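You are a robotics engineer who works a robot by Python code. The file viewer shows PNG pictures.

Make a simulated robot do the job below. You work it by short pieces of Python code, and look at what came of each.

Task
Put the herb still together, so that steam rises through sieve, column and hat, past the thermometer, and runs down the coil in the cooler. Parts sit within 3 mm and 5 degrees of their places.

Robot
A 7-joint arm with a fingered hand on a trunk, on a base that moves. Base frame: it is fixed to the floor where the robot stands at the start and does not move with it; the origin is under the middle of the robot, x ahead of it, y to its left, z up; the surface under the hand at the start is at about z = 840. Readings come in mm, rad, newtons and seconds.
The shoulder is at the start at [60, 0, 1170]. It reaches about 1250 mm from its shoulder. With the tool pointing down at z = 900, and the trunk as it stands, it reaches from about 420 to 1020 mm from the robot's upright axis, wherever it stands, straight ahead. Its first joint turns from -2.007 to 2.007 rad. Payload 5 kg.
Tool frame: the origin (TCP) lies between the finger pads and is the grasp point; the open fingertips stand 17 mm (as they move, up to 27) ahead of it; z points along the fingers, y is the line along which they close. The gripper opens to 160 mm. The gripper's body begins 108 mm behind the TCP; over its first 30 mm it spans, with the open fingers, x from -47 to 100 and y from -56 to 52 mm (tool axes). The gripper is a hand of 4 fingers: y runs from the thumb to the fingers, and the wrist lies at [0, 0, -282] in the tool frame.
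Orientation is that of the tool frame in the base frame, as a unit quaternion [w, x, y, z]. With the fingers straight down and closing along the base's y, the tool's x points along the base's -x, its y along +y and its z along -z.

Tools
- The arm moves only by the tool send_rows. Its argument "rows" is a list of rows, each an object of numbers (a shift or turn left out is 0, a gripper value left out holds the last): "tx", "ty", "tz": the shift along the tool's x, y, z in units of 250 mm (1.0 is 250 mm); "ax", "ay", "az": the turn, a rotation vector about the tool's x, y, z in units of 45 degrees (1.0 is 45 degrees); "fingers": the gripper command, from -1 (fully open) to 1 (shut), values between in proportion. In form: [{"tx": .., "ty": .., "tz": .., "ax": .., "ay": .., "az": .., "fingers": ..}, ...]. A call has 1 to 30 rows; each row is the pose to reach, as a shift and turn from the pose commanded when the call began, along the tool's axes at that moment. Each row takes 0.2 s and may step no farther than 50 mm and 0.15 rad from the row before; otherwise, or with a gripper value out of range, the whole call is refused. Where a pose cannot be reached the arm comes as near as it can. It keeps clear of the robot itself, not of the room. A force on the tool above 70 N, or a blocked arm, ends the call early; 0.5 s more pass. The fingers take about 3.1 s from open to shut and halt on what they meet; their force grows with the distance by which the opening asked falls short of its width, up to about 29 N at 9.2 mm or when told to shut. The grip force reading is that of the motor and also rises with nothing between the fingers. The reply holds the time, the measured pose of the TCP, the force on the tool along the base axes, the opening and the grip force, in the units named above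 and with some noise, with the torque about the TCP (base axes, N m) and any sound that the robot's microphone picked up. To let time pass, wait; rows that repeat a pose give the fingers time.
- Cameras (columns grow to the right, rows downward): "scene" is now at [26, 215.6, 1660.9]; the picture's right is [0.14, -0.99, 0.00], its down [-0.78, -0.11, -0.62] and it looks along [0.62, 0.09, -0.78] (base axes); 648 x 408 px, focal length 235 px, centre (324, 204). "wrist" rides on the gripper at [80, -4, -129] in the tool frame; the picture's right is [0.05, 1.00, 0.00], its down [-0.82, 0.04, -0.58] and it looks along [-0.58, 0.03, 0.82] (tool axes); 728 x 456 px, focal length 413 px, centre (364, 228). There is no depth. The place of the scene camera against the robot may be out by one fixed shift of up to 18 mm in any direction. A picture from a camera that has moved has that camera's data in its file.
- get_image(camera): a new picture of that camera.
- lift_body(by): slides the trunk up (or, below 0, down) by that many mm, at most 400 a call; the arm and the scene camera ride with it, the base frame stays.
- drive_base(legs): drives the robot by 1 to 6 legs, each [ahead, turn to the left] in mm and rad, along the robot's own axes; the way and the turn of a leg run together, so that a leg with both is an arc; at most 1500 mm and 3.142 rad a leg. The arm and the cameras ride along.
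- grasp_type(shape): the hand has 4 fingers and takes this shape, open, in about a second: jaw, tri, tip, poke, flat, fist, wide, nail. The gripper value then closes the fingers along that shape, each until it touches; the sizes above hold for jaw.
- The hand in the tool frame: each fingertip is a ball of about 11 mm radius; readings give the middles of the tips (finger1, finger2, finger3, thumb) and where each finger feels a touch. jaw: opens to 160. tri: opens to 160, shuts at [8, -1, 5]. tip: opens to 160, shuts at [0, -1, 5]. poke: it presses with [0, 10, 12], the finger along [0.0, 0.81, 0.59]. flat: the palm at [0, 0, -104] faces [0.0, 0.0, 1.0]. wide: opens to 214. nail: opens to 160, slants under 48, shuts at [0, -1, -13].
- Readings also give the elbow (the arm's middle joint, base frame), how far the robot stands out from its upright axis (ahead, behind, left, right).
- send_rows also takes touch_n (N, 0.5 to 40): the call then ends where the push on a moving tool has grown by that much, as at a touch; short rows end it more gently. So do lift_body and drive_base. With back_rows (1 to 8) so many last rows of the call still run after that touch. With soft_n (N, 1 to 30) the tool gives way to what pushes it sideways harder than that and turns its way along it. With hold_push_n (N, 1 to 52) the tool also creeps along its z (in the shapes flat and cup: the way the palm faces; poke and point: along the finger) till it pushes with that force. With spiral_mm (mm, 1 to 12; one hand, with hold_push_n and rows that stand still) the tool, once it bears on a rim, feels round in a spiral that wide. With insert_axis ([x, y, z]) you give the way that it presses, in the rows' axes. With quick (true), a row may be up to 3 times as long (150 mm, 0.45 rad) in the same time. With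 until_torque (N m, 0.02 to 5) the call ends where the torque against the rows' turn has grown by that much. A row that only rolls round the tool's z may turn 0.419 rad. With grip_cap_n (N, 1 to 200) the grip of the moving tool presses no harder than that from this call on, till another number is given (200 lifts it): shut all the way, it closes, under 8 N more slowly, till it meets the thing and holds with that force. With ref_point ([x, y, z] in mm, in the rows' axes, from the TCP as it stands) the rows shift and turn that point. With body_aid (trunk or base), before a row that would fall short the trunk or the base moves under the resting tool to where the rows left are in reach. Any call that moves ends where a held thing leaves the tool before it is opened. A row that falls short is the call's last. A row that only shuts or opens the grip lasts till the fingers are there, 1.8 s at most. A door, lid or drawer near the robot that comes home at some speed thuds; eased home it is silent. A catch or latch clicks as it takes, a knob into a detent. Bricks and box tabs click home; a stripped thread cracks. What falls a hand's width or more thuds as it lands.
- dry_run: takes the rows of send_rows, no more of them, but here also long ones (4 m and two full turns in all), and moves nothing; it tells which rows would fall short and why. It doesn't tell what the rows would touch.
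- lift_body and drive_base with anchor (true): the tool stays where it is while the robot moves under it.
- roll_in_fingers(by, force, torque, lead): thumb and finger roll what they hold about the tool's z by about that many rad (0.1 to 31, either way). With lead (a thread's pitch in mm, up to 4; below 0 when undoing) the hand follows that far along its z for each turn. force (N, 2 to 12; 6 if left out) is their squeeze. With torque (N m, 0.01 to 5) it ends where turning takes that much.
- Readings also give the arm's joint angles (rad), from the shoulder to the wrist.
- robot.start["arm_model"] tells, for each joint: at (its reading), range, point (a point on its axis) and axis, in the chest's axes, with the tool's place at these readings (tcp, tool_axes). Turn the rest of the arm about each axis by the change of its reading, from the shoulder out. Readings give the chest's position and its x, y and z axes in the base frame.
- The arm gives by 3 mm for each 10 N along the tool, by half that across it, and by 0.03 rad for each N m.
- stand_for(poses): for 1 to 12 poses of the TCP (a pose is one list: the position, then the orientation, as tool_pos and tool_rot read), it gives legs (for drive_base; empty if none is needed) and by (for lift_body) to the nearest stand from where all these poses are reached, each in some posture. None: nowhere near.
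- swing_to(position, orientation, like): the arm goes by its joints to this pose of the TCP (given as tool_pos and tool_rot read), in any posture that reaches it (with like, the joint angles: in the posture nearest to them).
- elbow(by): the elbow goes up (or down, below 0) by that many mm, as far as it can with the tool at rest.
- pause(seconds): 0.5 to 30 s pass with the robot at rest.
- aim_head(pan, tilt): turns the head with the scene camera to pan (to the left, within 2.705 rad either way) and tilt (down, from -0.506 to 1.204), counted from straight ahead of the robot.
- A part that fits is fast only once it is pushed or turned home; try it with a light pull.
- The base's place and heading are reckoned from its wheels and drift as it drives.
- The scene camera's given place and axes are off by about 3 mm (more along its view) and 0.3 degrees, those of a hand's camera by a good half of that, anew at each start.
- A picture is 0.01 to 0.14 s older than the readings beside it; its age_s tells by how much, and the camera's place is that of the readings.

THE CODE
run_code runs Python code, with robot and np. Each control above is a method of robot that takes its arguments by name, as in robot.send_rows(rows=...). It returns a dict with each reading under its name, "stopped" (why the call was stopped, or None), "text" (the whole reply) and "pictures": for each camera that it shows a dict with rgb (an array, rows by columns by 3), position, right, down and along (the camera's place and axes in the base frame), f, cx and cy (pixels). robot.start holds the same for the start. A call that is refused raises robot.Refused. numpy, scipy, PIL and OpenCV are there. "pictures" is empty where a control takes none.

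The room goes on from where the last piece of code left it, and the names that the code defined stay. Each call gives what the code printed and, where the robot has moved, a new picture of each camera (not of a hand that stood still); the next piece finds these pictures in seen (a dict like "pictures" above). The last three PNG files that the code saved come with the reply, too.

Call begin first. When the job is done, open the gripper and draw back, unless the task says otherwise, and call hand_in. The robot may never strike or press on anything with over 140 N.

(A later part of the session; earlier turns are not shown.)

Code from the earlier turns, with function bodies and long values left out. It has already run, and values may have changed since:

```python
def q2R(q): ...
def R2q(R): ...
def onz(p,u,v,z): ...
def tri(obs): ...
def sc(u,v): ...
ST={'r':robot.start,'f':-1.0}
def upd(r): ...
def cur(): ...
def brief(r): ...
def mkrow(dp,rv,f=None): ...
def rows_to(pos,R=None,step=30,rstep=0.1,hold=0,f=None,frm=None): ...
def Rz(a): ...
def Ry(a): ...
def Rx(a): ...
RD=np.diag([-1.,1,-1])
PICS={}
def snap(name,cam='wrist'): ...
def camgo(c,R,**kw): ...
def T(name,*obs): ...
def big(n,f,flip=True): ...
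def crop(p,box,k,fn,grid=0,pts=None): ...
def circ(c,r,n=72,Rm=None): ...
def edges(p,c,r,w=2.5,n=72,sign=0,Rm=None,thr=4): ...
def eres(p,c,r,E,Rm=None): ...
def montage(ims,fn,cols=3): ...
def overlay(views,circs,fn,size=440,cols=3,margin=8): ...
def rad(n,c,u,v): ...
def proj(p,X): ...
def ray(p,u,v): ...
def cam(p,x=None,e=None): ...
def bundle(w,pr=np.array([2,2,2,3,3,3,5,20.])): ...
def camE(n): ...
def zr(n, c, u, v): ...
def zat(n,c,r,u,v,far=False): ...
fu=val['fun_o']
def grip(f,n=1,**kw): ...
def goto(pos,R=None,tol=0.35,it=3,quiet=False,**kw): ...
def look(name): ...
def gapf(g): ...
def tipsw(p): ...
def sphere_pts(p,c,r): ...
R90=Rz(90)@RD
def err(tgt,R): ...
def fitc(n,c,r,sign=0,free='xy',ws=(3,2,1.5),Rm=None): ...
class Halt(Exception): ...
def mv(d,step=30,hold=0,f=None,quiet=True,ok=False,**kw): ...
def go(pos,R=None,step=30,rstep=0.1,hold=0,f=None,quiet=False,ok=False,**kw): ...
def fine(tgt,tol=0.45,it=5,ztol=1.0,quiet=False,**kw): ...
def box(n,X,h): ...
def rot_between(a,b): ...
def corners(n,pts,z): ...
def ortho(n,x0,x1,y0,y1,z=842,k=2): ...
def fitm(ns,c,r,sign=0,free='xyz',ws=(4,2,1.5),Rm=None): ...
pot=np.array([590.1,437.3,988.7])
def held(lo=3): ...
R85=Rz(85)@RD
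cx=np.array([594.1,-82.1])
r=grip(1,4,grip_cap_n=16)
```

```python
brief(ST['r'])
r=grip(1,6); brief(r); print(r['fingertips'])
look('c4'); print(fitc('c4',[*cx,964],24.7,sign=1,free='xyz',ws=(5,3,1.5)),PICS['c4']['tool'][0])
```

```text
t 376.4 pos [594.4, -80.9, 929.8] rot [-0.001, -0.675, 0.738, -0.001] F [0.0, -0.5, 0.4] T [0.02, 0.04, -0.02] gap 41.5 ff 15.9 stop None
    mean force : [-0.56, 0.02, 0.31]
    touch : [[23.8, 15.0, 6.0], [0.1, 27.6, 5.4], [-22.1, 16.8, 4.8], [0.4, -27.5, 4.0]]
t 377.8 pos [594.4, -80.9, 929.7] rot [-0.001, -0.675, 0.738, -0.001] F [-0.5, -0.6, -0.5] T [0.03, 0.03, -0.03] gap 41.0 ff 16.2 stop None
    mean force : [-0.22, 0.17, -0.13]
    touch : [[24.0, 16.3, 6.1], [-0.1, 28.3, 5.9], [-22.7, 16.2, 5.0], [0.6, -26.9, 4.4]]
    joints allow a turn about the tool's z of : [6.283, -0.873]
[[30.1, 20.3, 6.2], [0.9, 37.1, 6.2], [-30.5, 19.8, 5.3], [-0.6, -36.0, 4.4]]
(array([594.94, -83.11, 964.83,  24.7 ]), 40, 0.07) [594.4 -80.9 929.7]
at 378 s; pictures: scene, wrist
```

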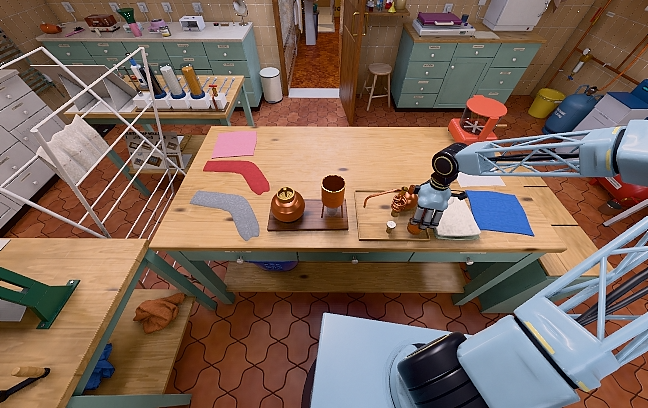

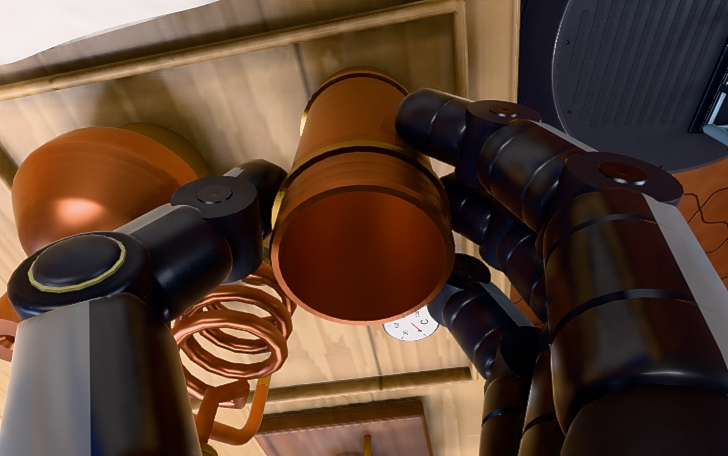

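```python
mv([0,0,20],step=4); held(30); look('c5'); brief(ST['r'])
mv([0,0,1150-cur()[0][2]],step=12); held(30); look('c6'); brief(ST['r'])
montage([crop(n,(260,50,470,335),2,None,grid=20) for n in('c4','c5','c6')],'a.png',cols=3)
crop('c6',(290,55,420,135),9,'b.png',grid=10)
```

```text
t 380.1 pos [595.7, -81.2, 950.9] rot [-0.001, -0.675, 0.738, -0.001] F [-0.8, -0.1, -2.1] T [-0.01, 0.0, 0.0] gap 41.0 ff 15.9 stop None
    mean force : [-0.17, 0.04, -1.65]
    touch : [[23.8, 16.1, 6.0], [0.3, 29.9, 5.9], [-23.2, 15.3, 5.3], [1.3, -27.4, 3.2]]
t 384.5 pos [594.1, -81.1, 1149.5] rot [-0.001, -0.675, 0.738, -0.001] F [0.2, 0.5, -1.8] T [0.01, 0.01, 0.04] gap 40.7 ff 15.7 stop None
    mean force : [0.14, -0.1, -1.78]
    touch : [[24.1, 15.4, 6.8], [-0.5, 28.0, 6.2], [-23.7, 16.5, 6.4], [1.0, -26.5, 4.1]]
at 384 s; pictures: scene, wrist, a.png, b.png
```

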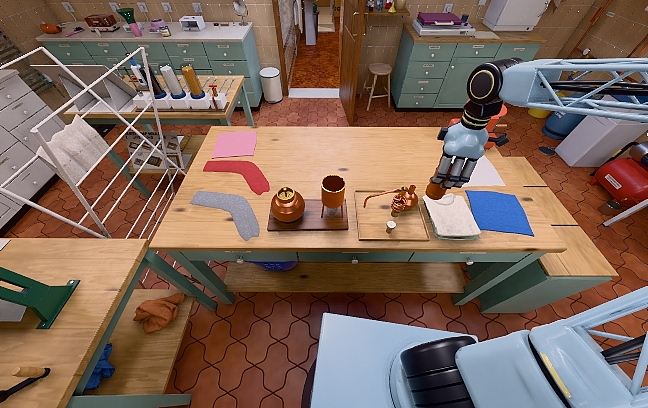

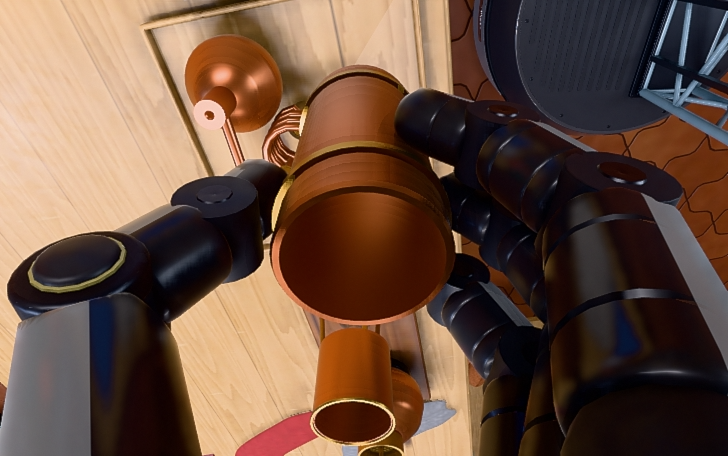

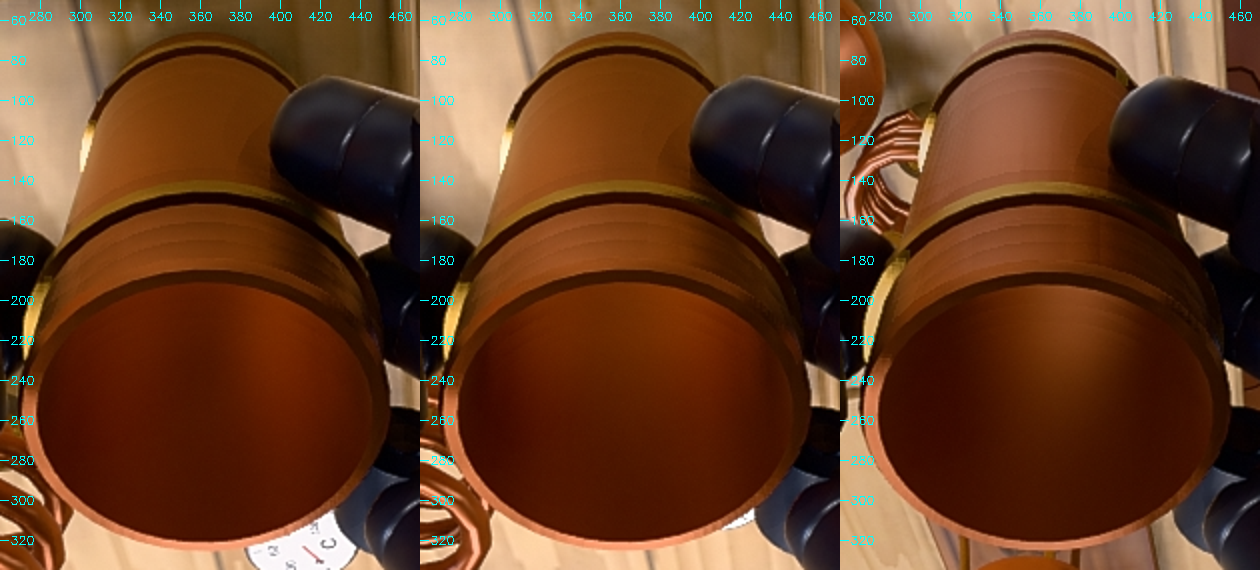

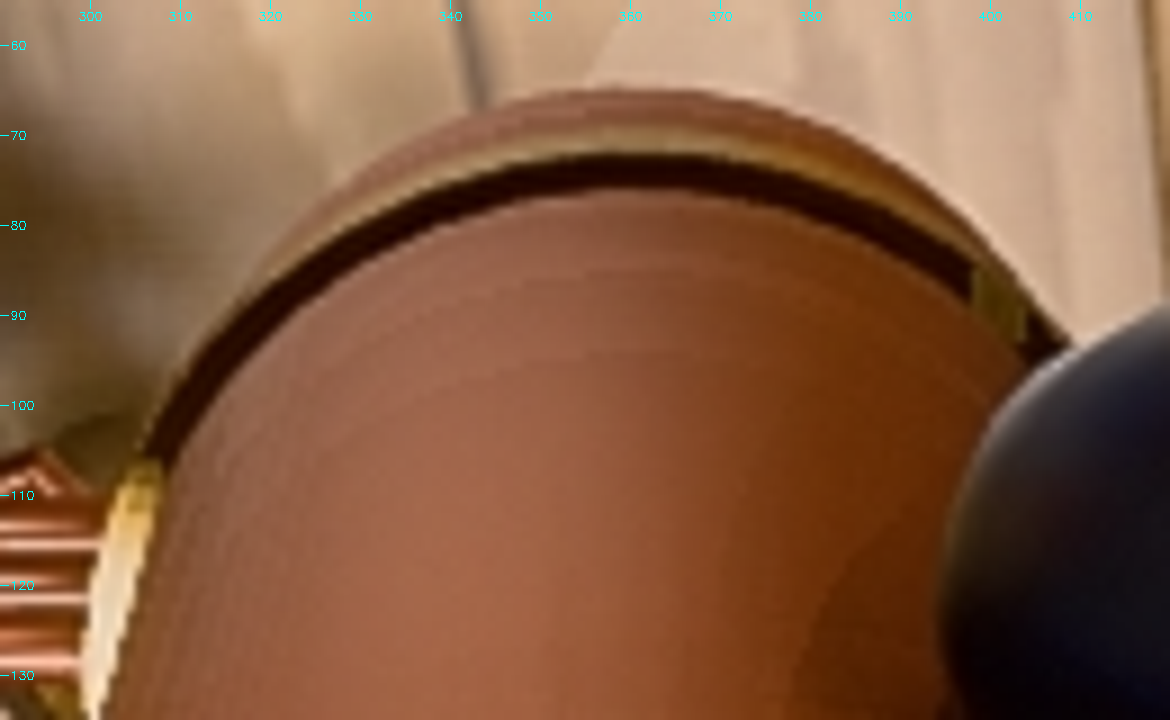

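```python
for w in([640,0,1150],[715,170,1150],[715,380,1150],[590,439,1150]):
    mv(np.array(w)-cur()[0],step=13); held(30)
look('c7'); print(fitc('c7',pot,33.08,sign=-1))
mv(np.array([589.6,439,1082])-cur()[0],step=7,touch_n=3); held(30)
look('c8'); brief(ST['r'])
t,R=cur()
pp=fitc('c8',pot,33.08,sign=-1); print(pp)
top=fitc('c8',t+[0.5,-2,35],24.7,sign=1,free='xyz',ws=(5,3,1.5)); print(top[0][:3]-t)
q=cam('c8')
crop('c8',(280,30,440,150),8,'a.png',grid=10,pts=np.concatenate([proj(q,circ(pp[0][:3],33.08)),proj(q,circ(t+[0.5,-2,-85.7],27.5))]))
```

```text
(array([590.84, 436.96, 988.7 ,  33.08]), 36, 0.18)
t 400.5 pos [589.4, 438.6, 1080.8] rot [-0.001, -0.675, 0.738, -0.001] F [0.4, -0.6, -1.9] T [0.01, -0.02, -0.02] gap 40.7 ff 15.8 stop None
    mean force : [0.1, 0.2, -1.9]
    touch : [[24.3, 14.9, 5.7], [-0.7, 27.7, 5.7], [-23.3, 16.6, 5.8], [1.0, -26.6, 4.8]]
(array([590.65, 437.18, 988.7 ,  33.08]), 19, 0.09)
[-0.18 -1.44 33.34]
at 400 s; pictures: scene, wrist, a.png
```

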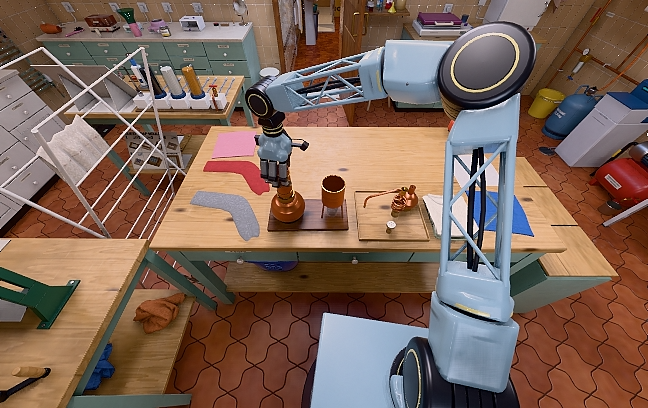

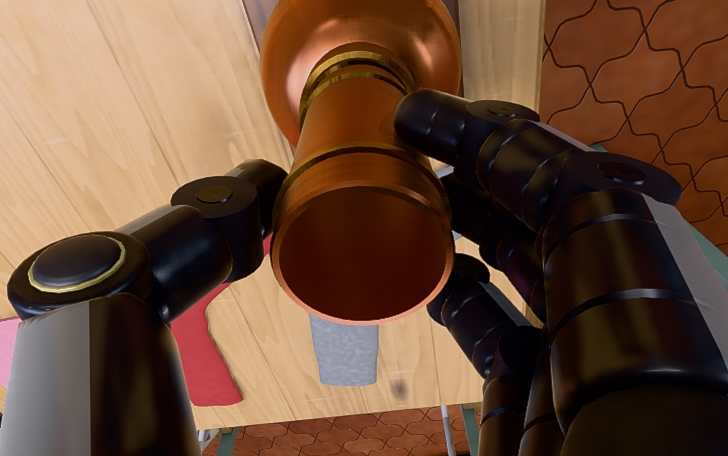

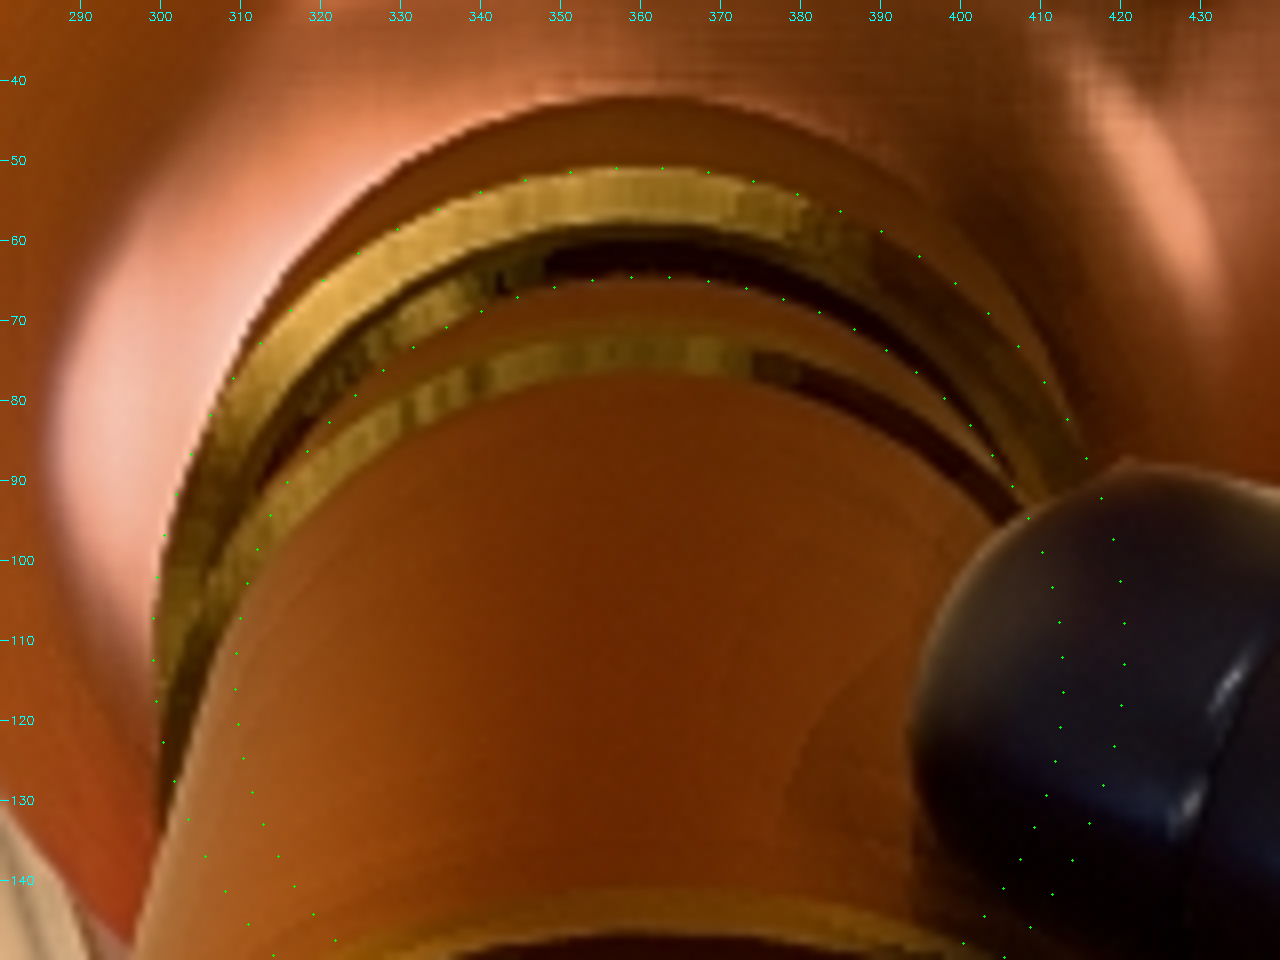

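```python
mv([0.7,0.6,-3],step=2,touch_n=3,hold=1,quiet=False)
r=mv([0,0,-27],step=2,touch_n=4,ok=True,quiet=False)
look('c9'); brief(ST['r'])
crop('c9',(280,30,440,150),8,'a.png',grid=10)
```

```text
t 401.2 pos [589.7, 438.5, 1078.9] rot [-0.001, -0.675, 0.738, -0.001] F [0.3, 0.2, -1.4] T [-0.01, 0.0, 0.01] gap 40.7 ff 15.6 stop None
    touch : [[23.6, 15.5, 6.3], [0.3, 27.8, 5.7], [-22.4, 16.4, 6.6], [1.4, -26.7, 2.7]]
    joints allow a turn about the tool's z of : [6.109, -1.396]
t 404.4 pos [589.1, 440.3, 1057.3] rot [-0.001, -0.675, 0.738, -0.001] F [-0.5, -0.7, -1.0] T [-0.01, -0.01, -0.03] gap 40.7 ff 16.0 stop stopped in row 13: the force on the tool changed by as much as was asked; the commanded pose now lies on the row's line, as far along as the tool got
    touch : [[24.5, 15.3, 5.8], [0.1, 27.7, 6.1], [-23.4, 15.6, 5.9], [1.1, -26.7, 3.9]]
    joints allow a turn about the tool's z of : [6.109, -1.396]
    stopped in row 13 : the force on the tool changed by as much as was asked; the commanded pose now lies on the row's line, as far along as the tool got
t 404.9 pos [589.0, 440.3, 1057.4] rot [-0.001, -0.675, 0.738, -0.001] F [0.5, -0.1, -1.5] T [-0.02, 0.04, 0.03] gap 40.7 ff 15.8 stop None
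    mean force : [0.13, -0.22, -0.91]
    touch : [[23.6, 14.8, 5.9], [0.5, 27.8, 5.5], [-23.0, 15.3, 6.1], [2.1, -27.3, 3.6]]
at 405 s; pictures: scene, wrist, a.png
```

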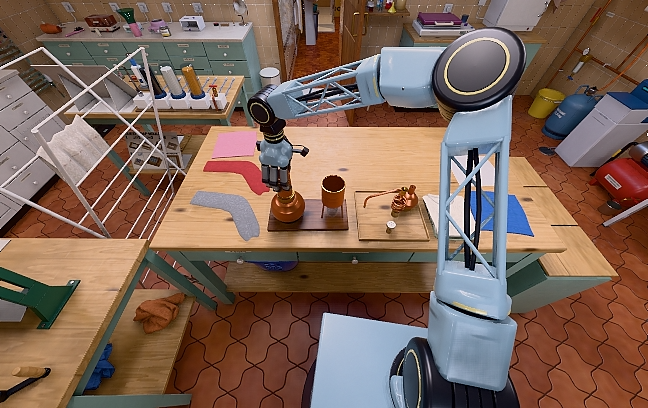

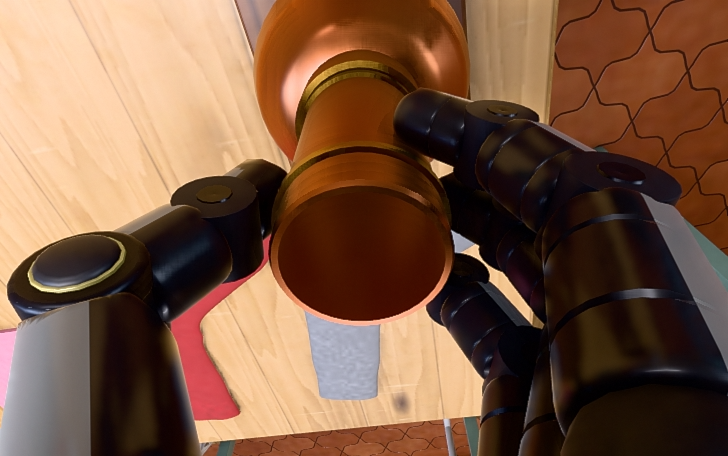

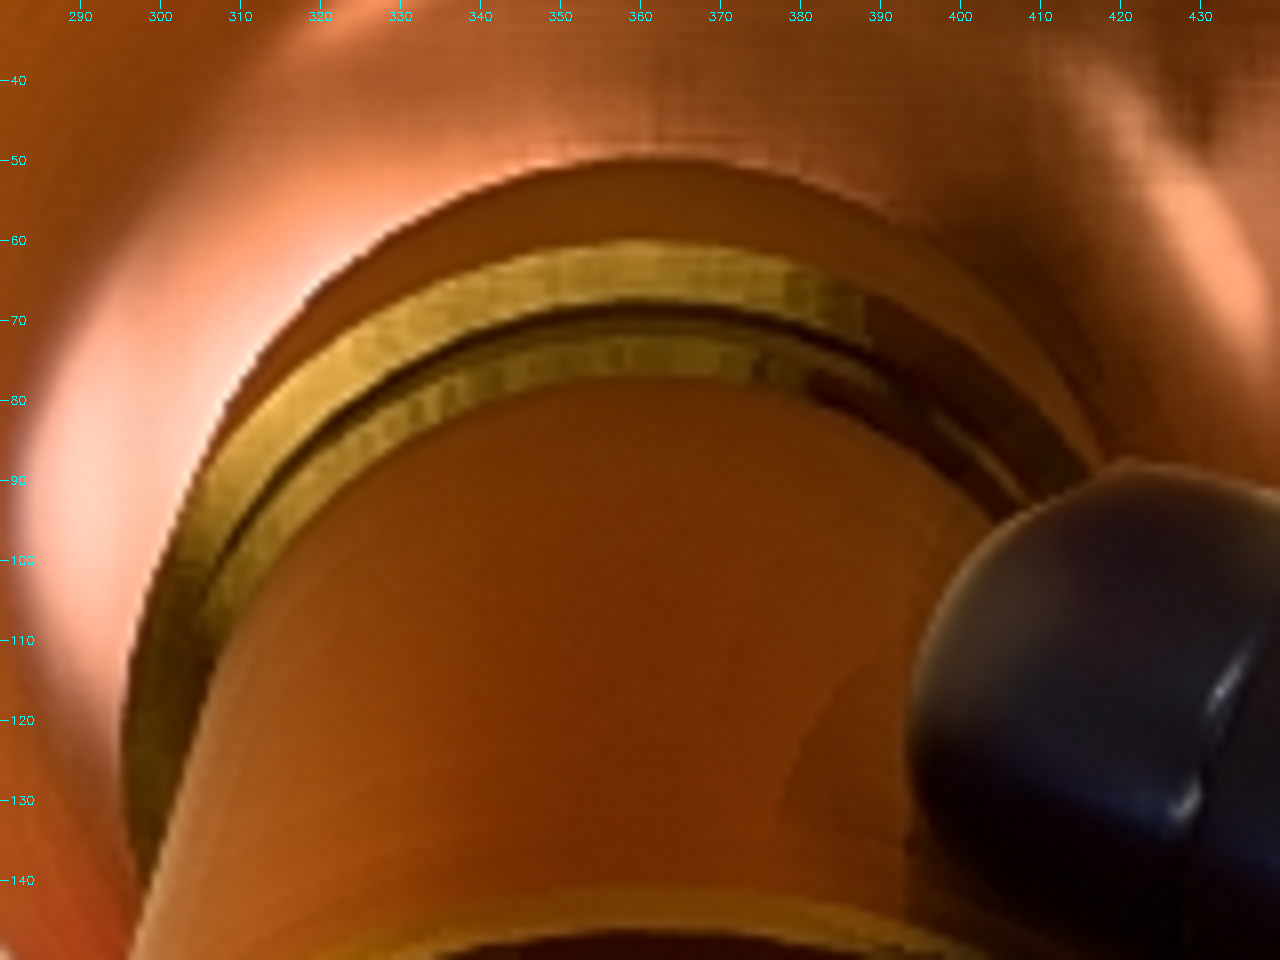

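```python
r=mv([0,0,-6],step=1,touch_n=7,ok=True,quiet=False,hold=1)
look('c10'); brief(ST['r'])
```

```text
t 406.5 pos [589.2, 440.2, 1057.1] rot [-0.001, -0.675, 0.738, -0.001] F [-0.1, -1.3, 0.0] T [0.0, 0.05, 0.0] gap 40.7 ff 16.0 stop stopped in row 6: the force on the tool changed by as much as was asked; the commanded pose now lies on the row's line, as far along as the tool got
    touch : [[23.8, 14.8, 6.6], [-1.0, 27.8, 5.5], [-22.6, 16.1, 5.5], [1.6, -26.9, 4.3]]
    joints allow a turn about the tool's z of : [6.109, -1.396]
    stopped in row 6 : the force on the tool changed by as much as was asked; the commanded pose now lies on the row's line, as far along as the tool got
t 407.1 pos [588.6, 440.7, 1057.3] rot [-0.002, -0.674, 0.739, -0.001] F [0.7, -2.6, 1.1] T [-0.05, -0.01, -0.03] gap 40.7 ff 15.8 stop None
    mean force : [0.99, -1.18, 0.41]
    touch : [[24.1, 14.7, 5.5], [-0.2, 27.3, 5.7], [-22.4, 15.3, 6.1], [1.3, -27.3, 4.1]]
at 407 s; pictures: scene, wrist
```

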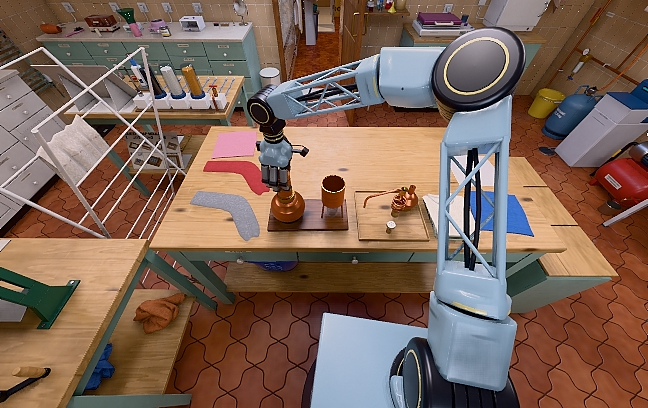

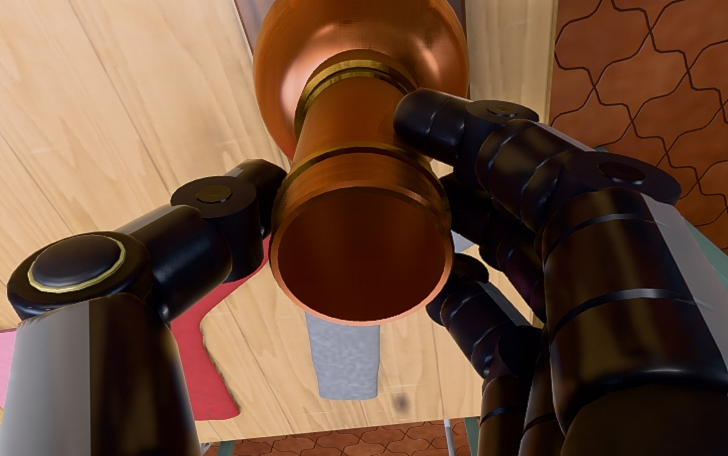

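```python
mv([0.5,-1,0],hold=1)
grip(gapf(66),3); grip(gapf(88),3); brief(ST['r']); look('c11')
mv([0,0,80],step=10,touch_n=4); mv([0,0,40],step=20); look('c12')
mv([0,-110,0],step=25); look('c13')
for n in('c11','c12','c13'): print(n,fitc(n,[590.3,437.5,1091],24.7,sign=1,free='xyz',ws=(5,3,1.5)))
print(fitm(['c11','c12','c13'],[590.3,437.5,1091],24.7,sign=1))
crop('c13',(290,100,430,320),5,'a.png',grid=10)
```

```text
t 410.9 pos [591.0, 438.1, 1057.9] rot [-0.001, -0.675, 0.738, -0.001] F [-0.3, -0.4, 0.1] T [0.0, 0.01, -0.04] gap 86.6 ff 0.2 stop None
    mean force : [-0.06, 0.03, -0.05]
    joints allow a turn about the tool's z of : [6.109, -1.396]
c11 (array([ 590.42,  434.19, 1092.17,   24.7 ]), 29, 0.18)
c12 (array([ 590.27,  432.7 , 1102.76,   24.7 ]), 55, 0.42)
c13 (array([ 590.93,  434.26, 1092.55,   24.7 ]), 72, 0.14)
(array([ 590.89,  435.66, 1090.95,   24.7 ]), [29, 60, 72], 0.34)
at 418 s; pictures: scene, wrist, a.png
```

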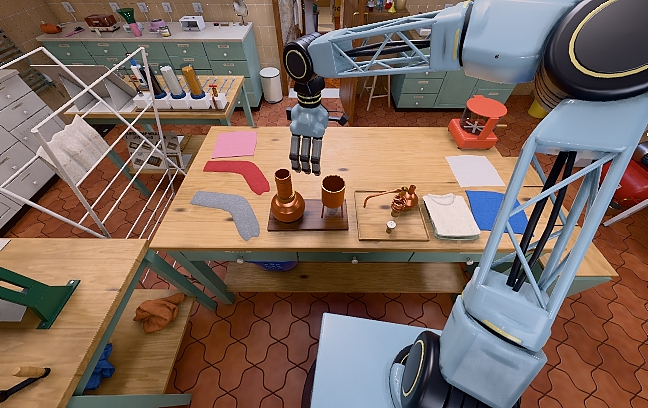

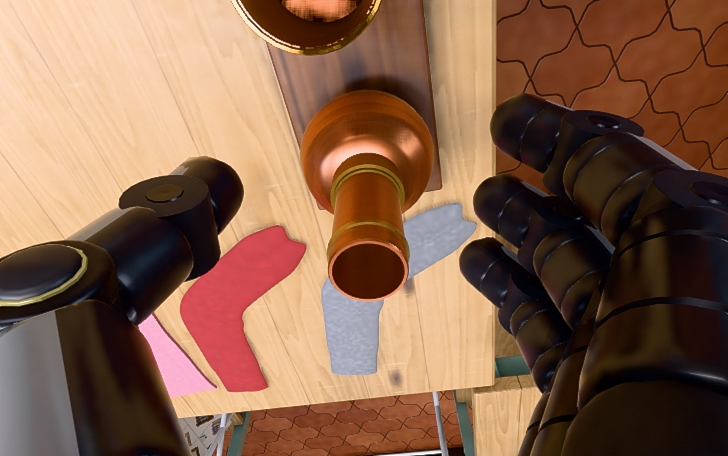

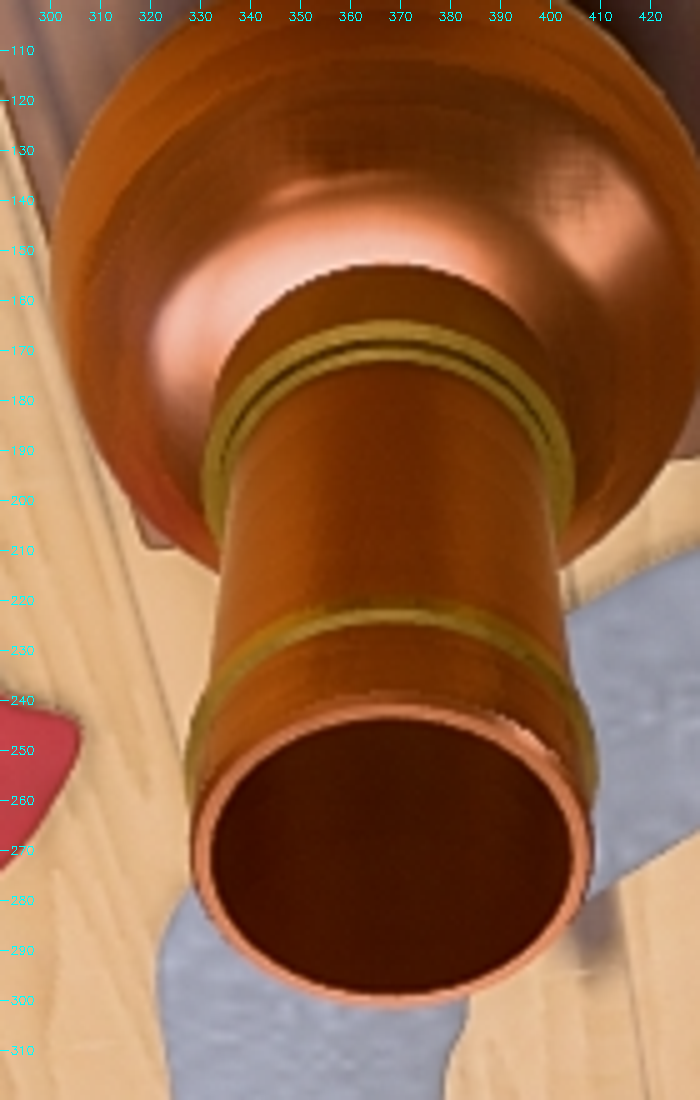

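```python
go([540,400,1200],RD,quiet=True)
camgo([470,437,1310],RD); look('c14')
print(fitc('c14',[590.3,436,1091],24.7,sign=1,free='xyz',ws=(5,3,1.5)))
print(fitm(['c11','c12','c13','c14'],[590.3,436,1091],24.7,sign=1,ws=(3,2,1.5)))
go([560,0,1200],Rz(30)@RD,quiet=True)
R=Rz(35)@Ry(-35)@RD
go([540,-90,1060],R,quiet=True)
camgo([450,-150,1030],R,step=15,touch_n=5); look('q1')
u,v=proj(cam('q1'),[660,-6,925]); crop('q1',(u-90,v-130,u+90,v+130),4,'a.png',grid=10)
```

```text
t 422.9 pos [549.2, 438.8, 1181.7] rot [0.0, -0.001, 1.0, 0.0] F [1.2, -0.8, -0.3] T [0.0, -0.01, 0.01] gap 86.7 ff 0.0 stop None
    mean force : [0.55, 0.15, 0.24]
    joints allow a turn about the tool's z of : [3.84, -2.967]
(array([ 590.41,  436.51, 1090.42,   24.7 ]), 72, 0.19)
(array([ 590.87,  436.43, 1090.06,   24.7 ]), [28, 57, 72, 72], 0.38)
t 433.5 pos [560.3, -67.5, 970.4] rot [0.284, -0.289, 0.91, 0.091] F [-0.4, -0.5, 0.7] T [0.01, -0.01, 0.01] gap 86.8 ff 0.1 stop None
    mean force : [0.17, -0.12, 0.02]
    joints allow a turn about the tool's z of : [6.283, -1.745]
at 434 s; pictures: scene, wrist, a.png
```

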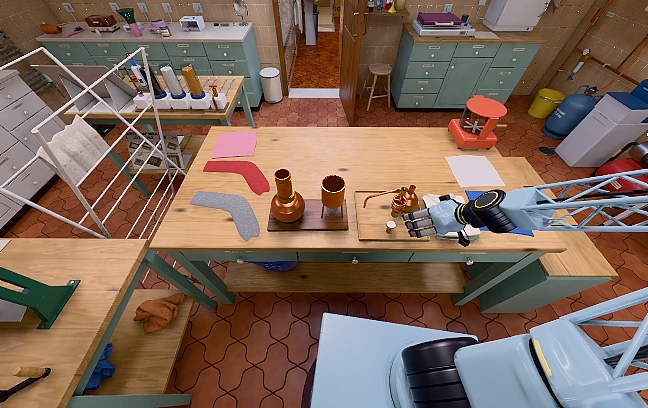

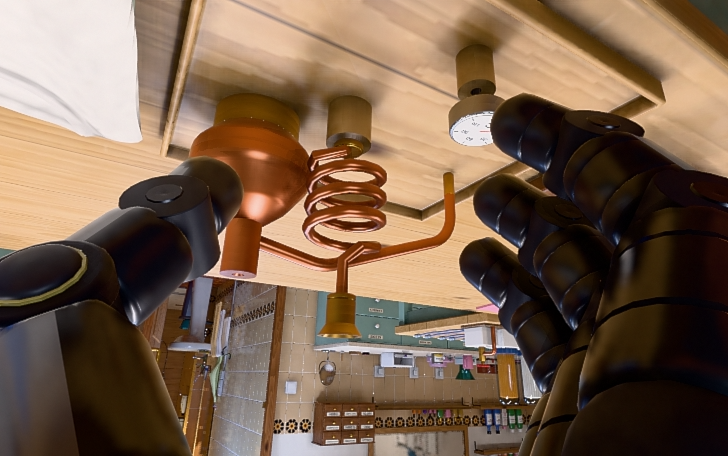

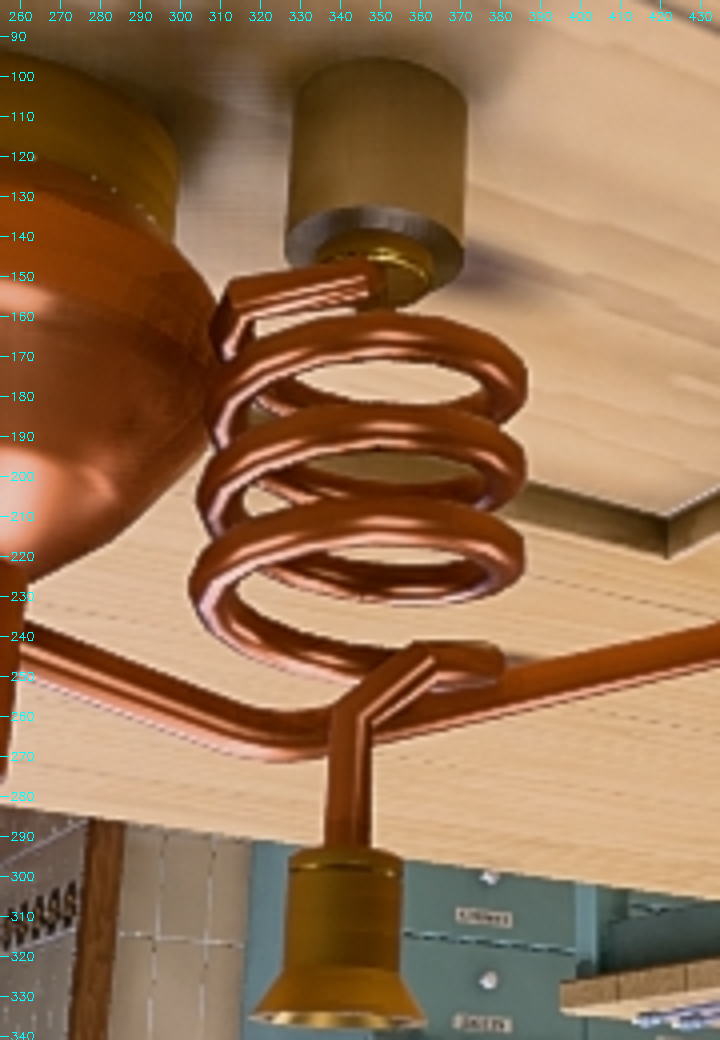

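```python
print('plug',tri([(cam('q1'),348.6,147),(camE('t4'),331.3,168)]))
print('holder top',tri([(cam('q1'),348.7,145),(camE('t4'),331.5,166)]))
print('funnel top',tri([(cam('q1'),339.7,336),(camE('t4'),322.7,316),(camE('t5'),292.3,325.7),(camE('t3'),321.3,218.3),(camE('t2'),323.7,275.7),(cam('c2'),239,308)]))
print(zr('q1',fu,326,145),zr('q1',fu,371.3,145),zr('q1',fu,334.5,147),zr('q1',fu,363,147),zr('q1',fu,317.7,335),zr('q1',fu,361.7,336),zr('q1',fu,326,322),zr('q1',fu,355,322),zr('q1',fu,327,296),zr('q1',fu,355.5,297))
mv([-20,-20,100],step=20)
R50=Rz(50)@RD
go([600,-20,1120],R50,quiet=True)
upd(robot.grasp_type(shape='tip')); grip(gapf(42),2,grip_cap_n=8)
go([660,-6.4,1060],R50,step=15,quiet=True,touch_n=5); look('q2')
print(fitc('q2',[660,-6.4,1005],10.83,sign=1,free='xy'),fitc('q2',[660,-6.4,1005],13.3,sign=-1,free='xyr'))
```

```text
plug (array([659.2 ,  -6.37, 875.99]), [array([0., 0.]), array([ 0., -0.])])
holder top (array([659.18,  -6.39, 874.22]), [array([-0. , -0.2]), array([-0.1,  0.1])])
funnel top (array([ 659.79,   -6.54, 1004.79]), [array([-0.4, -0.9]), array([-0.6, -0.2]), array([-0. ,  0.2]), array([0.8, 0.1]), array([0.1, 0.3]), array([0.4, 1. ])])
(15.4, 875.5) (16.5, 873.6) (9.4, 876.4) (10.7, 875.2) (12.8, 1005.2) (13.5, 1004.9) (8.3, 997.4) (9.2, 996.8) (8.6, 981.6) (9.0, 981.6)
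(array([ 660.83,   -5.15, 1005.  ,   10.83]), 72, 0.15) (array([ 660.78,   -5.17, 1005.  ,   13.6 ]), 71, 0.11)
at 446 s; pictures: scene, wrist
```

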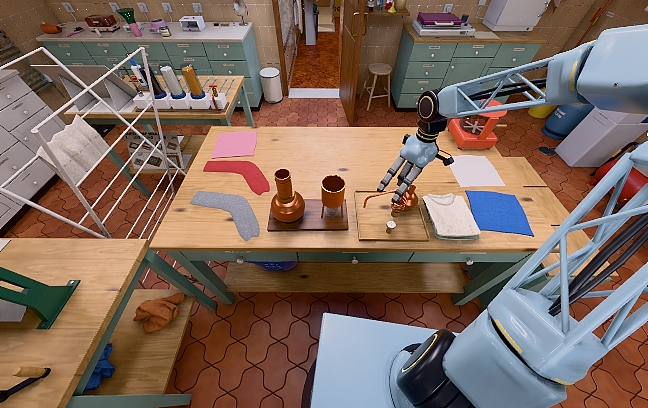

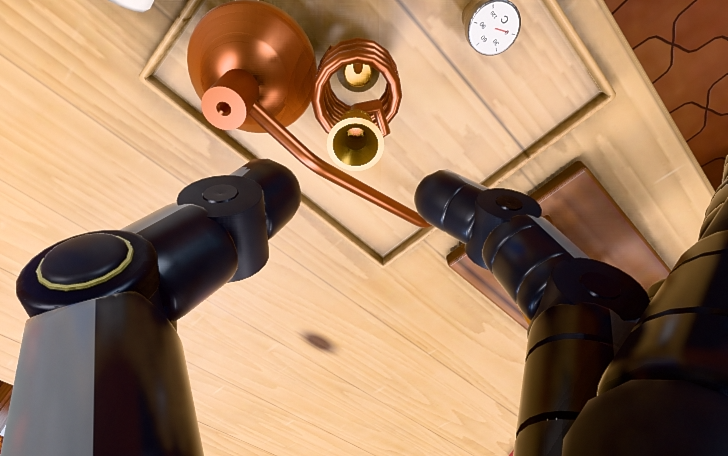

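```python
mv(np.array([660.6,-5.4,994])-cur()[0],step=7,touch_n=3); look('q3')
v=fitc('q3',[660.6,-5.4,1005],10.83,sign=1,free='xy',ws=(6,3,1.5)); t,R=cur(); print(v,t,R.T@(v[0][:3]-t))
print(fitc('q3',v[0][:3],13.6,sign=-1,free='xyz'))
crop('q3',(270,100,460,280),5,'a.png',grid=10,pts=proj(cam('q3'),circ(v[0][:3],10.83)))
```

```text
(array([ 659.9 ,   -6.47, 1005.  ,   10.83]), 69, 0.15) [660.4  -4.9 993.5] [  1.5   -0.58 -11.5 ]
(array([ 660.05,   -6.38, 1004.8 ,   13.6 ]), 40, 0.15)
at 450 s; pictures: scene, wrist, a.png
```

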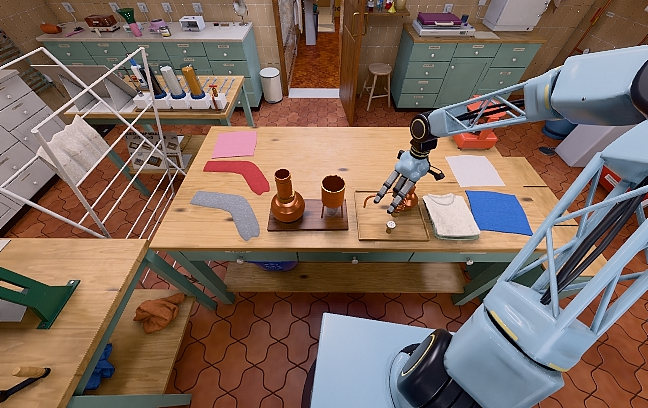

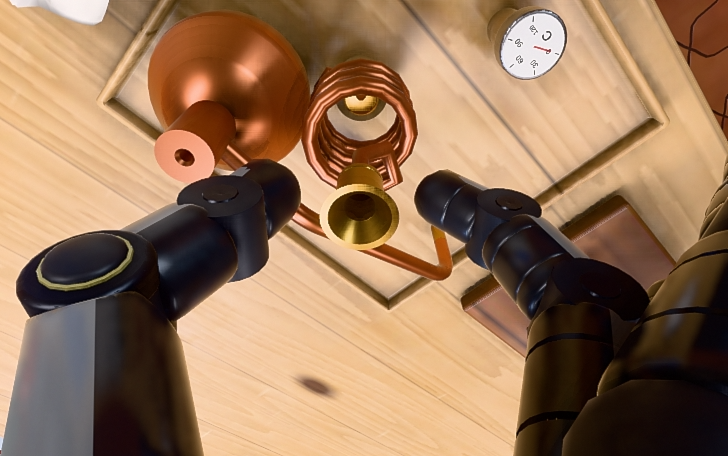

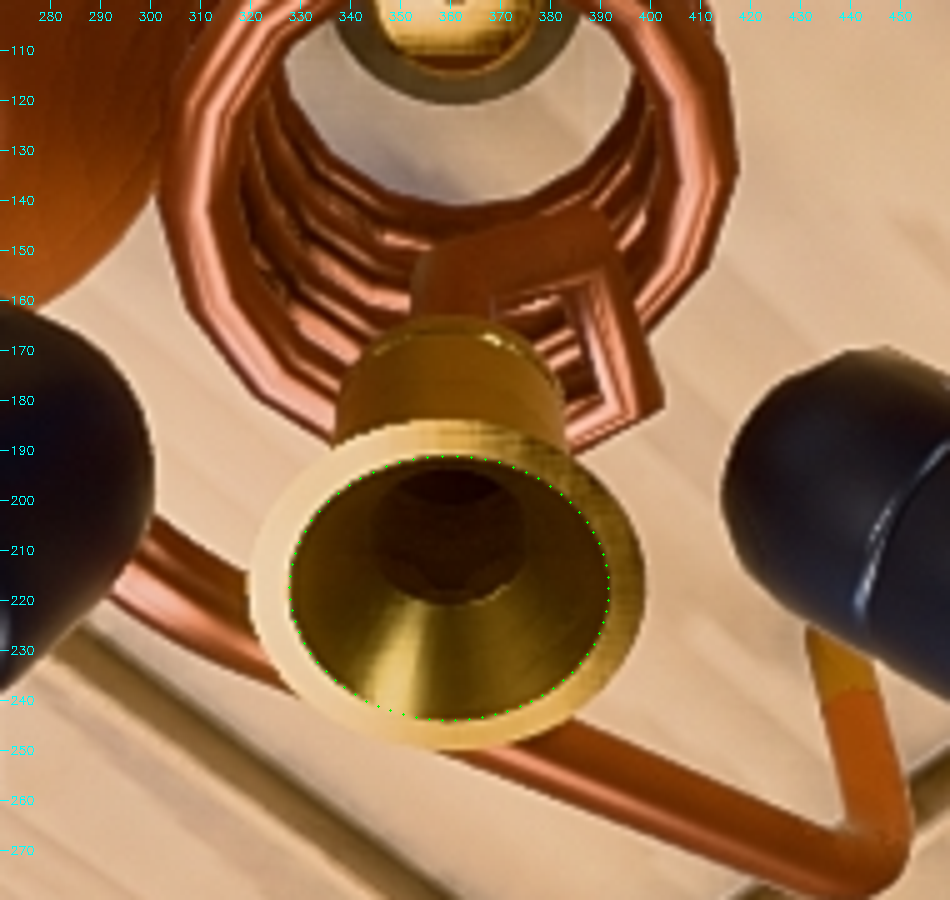

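```python
def funnel_in_hand(n):
    t,R=PICS[n]['tool']
    v=fitc(n,t+R@np.array([1,-0.6,-11.5]),10.83,sign=1,free='xy',ws=(7,4,1.5))
    v=fitc(n,v[0][:3],10.83,sign=1,free='xyz',ws=(2,1.5)); return R.T@(v[0][:3]-t),v
for i in range(3):
    mv(cur()[1]@np.array([0.9,0,0]) if i==0 else cur()[1]@np.array([0.7*(o[0]-0.5),0,0]),hold=1); look('q4')
    t,R=cur(); v=fitc('q4',[660,-6.4,1005],10.83,sign=1,free='xy',ws=(6,3,1.5)); o=R.T@(v[0][:3]-t); print(o)
    if abs(o[0]-0.5)<0.6: break
grip(gapf(24),2)
r=grip(1,6,grip_cap_n=8); brief(r); print(r['fingertips'])
look('q5'); print(funnel_in_hand('q5'))
```

```text
[  1.8   -0.58 -13.41]
[ -0.29  -0.85 -11.5 ]
[ -0.29  -0.86 -11.5 ]
t 456.3 pos [659.4, -7.3, 993.2] rot [0.0, -0.422, 0.906, 0.002] F [0.8, -0.1, -0.6] T [0.04, -0.02, 0.02] gap 14.9 ff 8.3 stop None
    mean force : [0.03, 0.15, 0.18]
    touch : [None, [0.0, 8.3, 6.7], None, [-0.1, -10.5, 4.6]]
    joints allow a turn about the tool's z of : [6.283, -1.396]
[[29.8, 96.1, 3.4], [0.7, 16.1, 5.7], [-29.4, 101.9, 1.8], [0.3, -21.0, 4.2]]
(array([ -0.09,  -2.22, -12.25]), (array([ 661.18,   -8.7 , 1005.44,   10.83]), 70, 0.09))
at 457 s; pictures: scene, wrist
```

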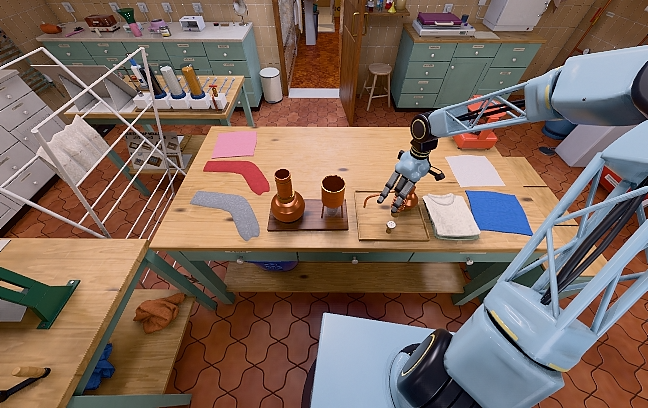

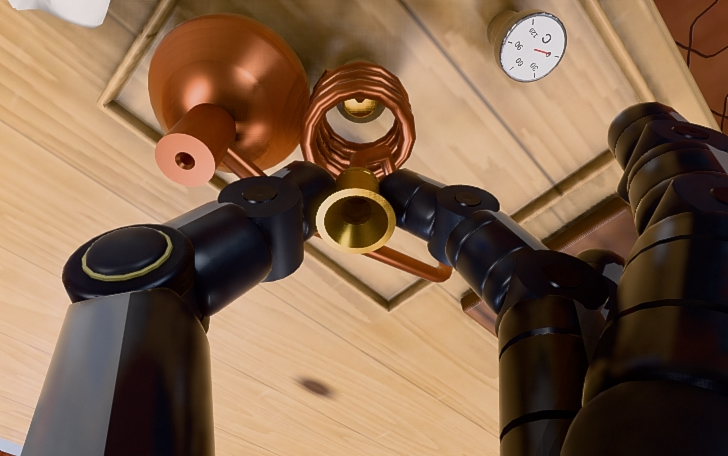

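```python
mv([0,0,12],step=3,touch_n=5,quiet=False); look('q6'); brief(ST['r'])
mv([0,0,36],step=4,touch_n=5); held(8); look('q7'); brief(ST['r'])
print(funnel_in_hand('q7'))
montage([crop(n,(295,50,425,260),3,None,grid=20) for n in('q5','q6','q7')],'a.png',cols=3)
```

```text
t 458.0 pos [660.2, -6.7, 1006.3] rot [0.0, -0.422, 0.906, 0.002] F [-0.2, 0.2, -0.7] T [0.0, -0.01, -0.01] gap 14.9 ff 8.4 stop None
    touch : [None, [0.1, 8.2, 6.4], None, [0.1, -9.7, 3.8]]
    joints allow a turn about the tool's z of : [6.283, -1.396]
t 458.5 pos [660.3, -6.5, 1006.2] rot [0.0, -0.422, 0.906, 0.002] F [-0.3, 0.8, -1.7] T [0.01, 0.02, -0.03] gap 14.9 ff 7.8 stop None
    mean force : [0.18, 0.21, -0.87]
    touch : [None, [0.4, 7.6, 6.1], None, [-0.5, -9.8, 3.6]]
t 461.2 pos [660.4, -5.3, 1040.9] rot [0.0, -0.422, 0.906, 0.002] F [-0.4, -0.4, -1.8] T [-0.01, -0.01, 0.0] gap 14.8 ff 8.3 stop None
    mean force : [0.02, 0.15, -0.86]
    touch : [None, [-0.1, 7.9, 5.3], None, [-0.2, -9.2, 3.8]]
(array([  0.3 ,  -0.89, -12.43]), (array([ 660.91,   -6.15, 1053.32,   10.83]), 69, 0.15))
at 461 s; pictures: scene, wrist, a.png
```

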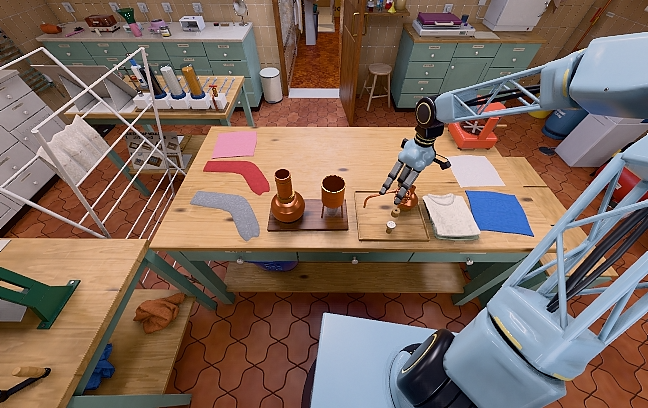

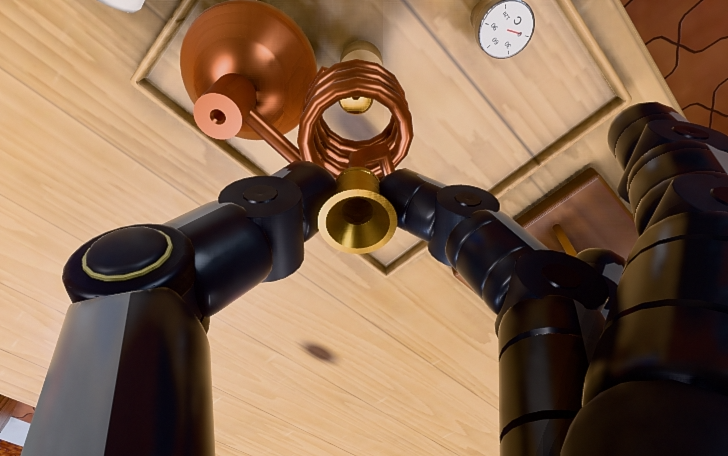

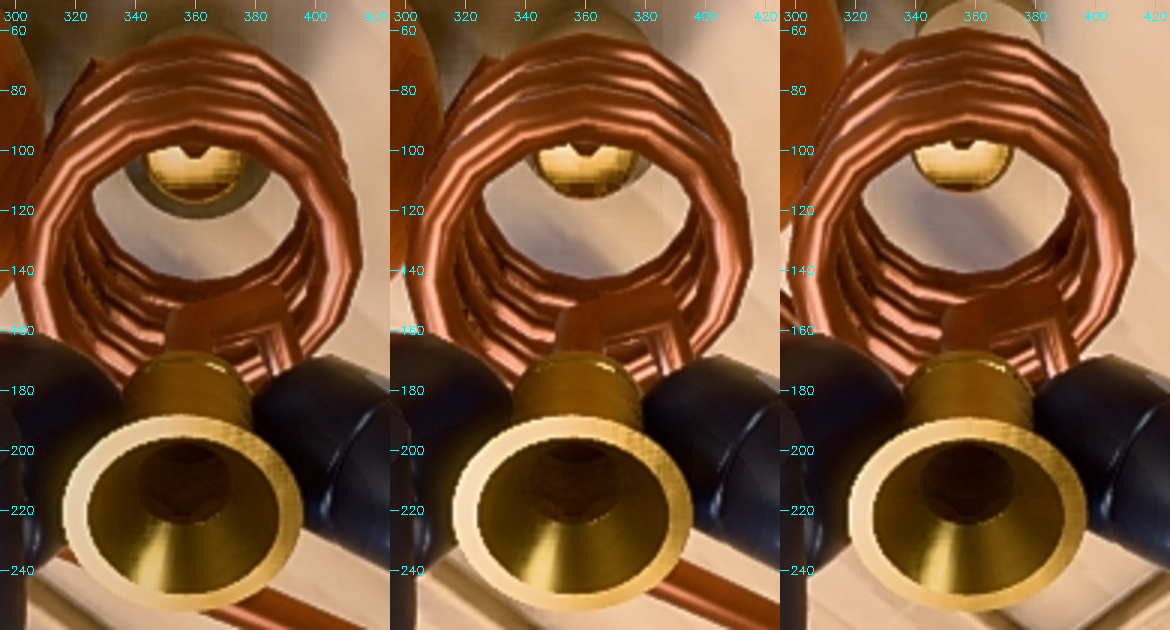

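```python
mv([0,0,50],step=10); held(8)
go([650,60,1120],R90,step=10,rstep=0.05,quiet=True); held(8)
mv([0,40,90],step=10); held(8)
look('q8'); brief(ST['r'])
def collar_in_hand(n,guess=(1.5,-2.5,117.2)):
    t,R=PICS[n]['tool']
    v=fitc(n,t+R@np.array(guess),10,sign=0,free='xy',ws=(3,2,1.5)); return R.T@(v[0][:3]-t),v
ims=[]
for n,g in(('q3',(1.5,-0.5,117.5)),('q5',(0,-0.5,117.2)),('q7',(1.5,-2.5,117.2)),('q8',(1.5,-2.5,117.2))):
    o,v=collar_in_hand(n,g); print(n,o,v[1:],funnel_in_hand(n)[0])
    ims.append(crop(n,(330,80,390,130),8,None,grid=10,pts=proj(cam(n),circ(v[0][:3],10,36))))
montage(ims,'a.png',cols=2)
p=snap('q8s','scene'); u,v=proj(p,cur()[0]+[0,0,-80]); crop('q8s',(u-40,v-40,u+40,v+40),10,'b.png',grid=10)
```

```text
t 468.8 pos [648.8, 101.8, 1210.7] rot [-0.001, 0.708, -0.706, -0.001] F [-0.4, -0.2, -0.4] T [0.03, 0.0, -0.03] gap 12.2 ff 8.0 stop None
    mean force : [-0.3, -0.21, -0.83]
    touch : [None, [0.0, 7.8, 7.4], None, [0.1, -9.0, 4.9]]
q3 [  1.08  -0.4  117.5 ] (51, 0.36) [  1.9   -0.6  -12.12]
q5 [ -0.75  -1.04 117.2 ] (41, 0.43) [ -0.09  -2.22 -12.25]
q7 [  0.95  -3.11 117.2 ] (47, 0.21) [  0.3   -0.89 -12.43]
q8 [  0.55  -1.74 117.2 ] (38, 0.43) [  5.02  -1.98 -16.01]
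at 469 s; pictures: scene, wrist, a.png, b.png
```

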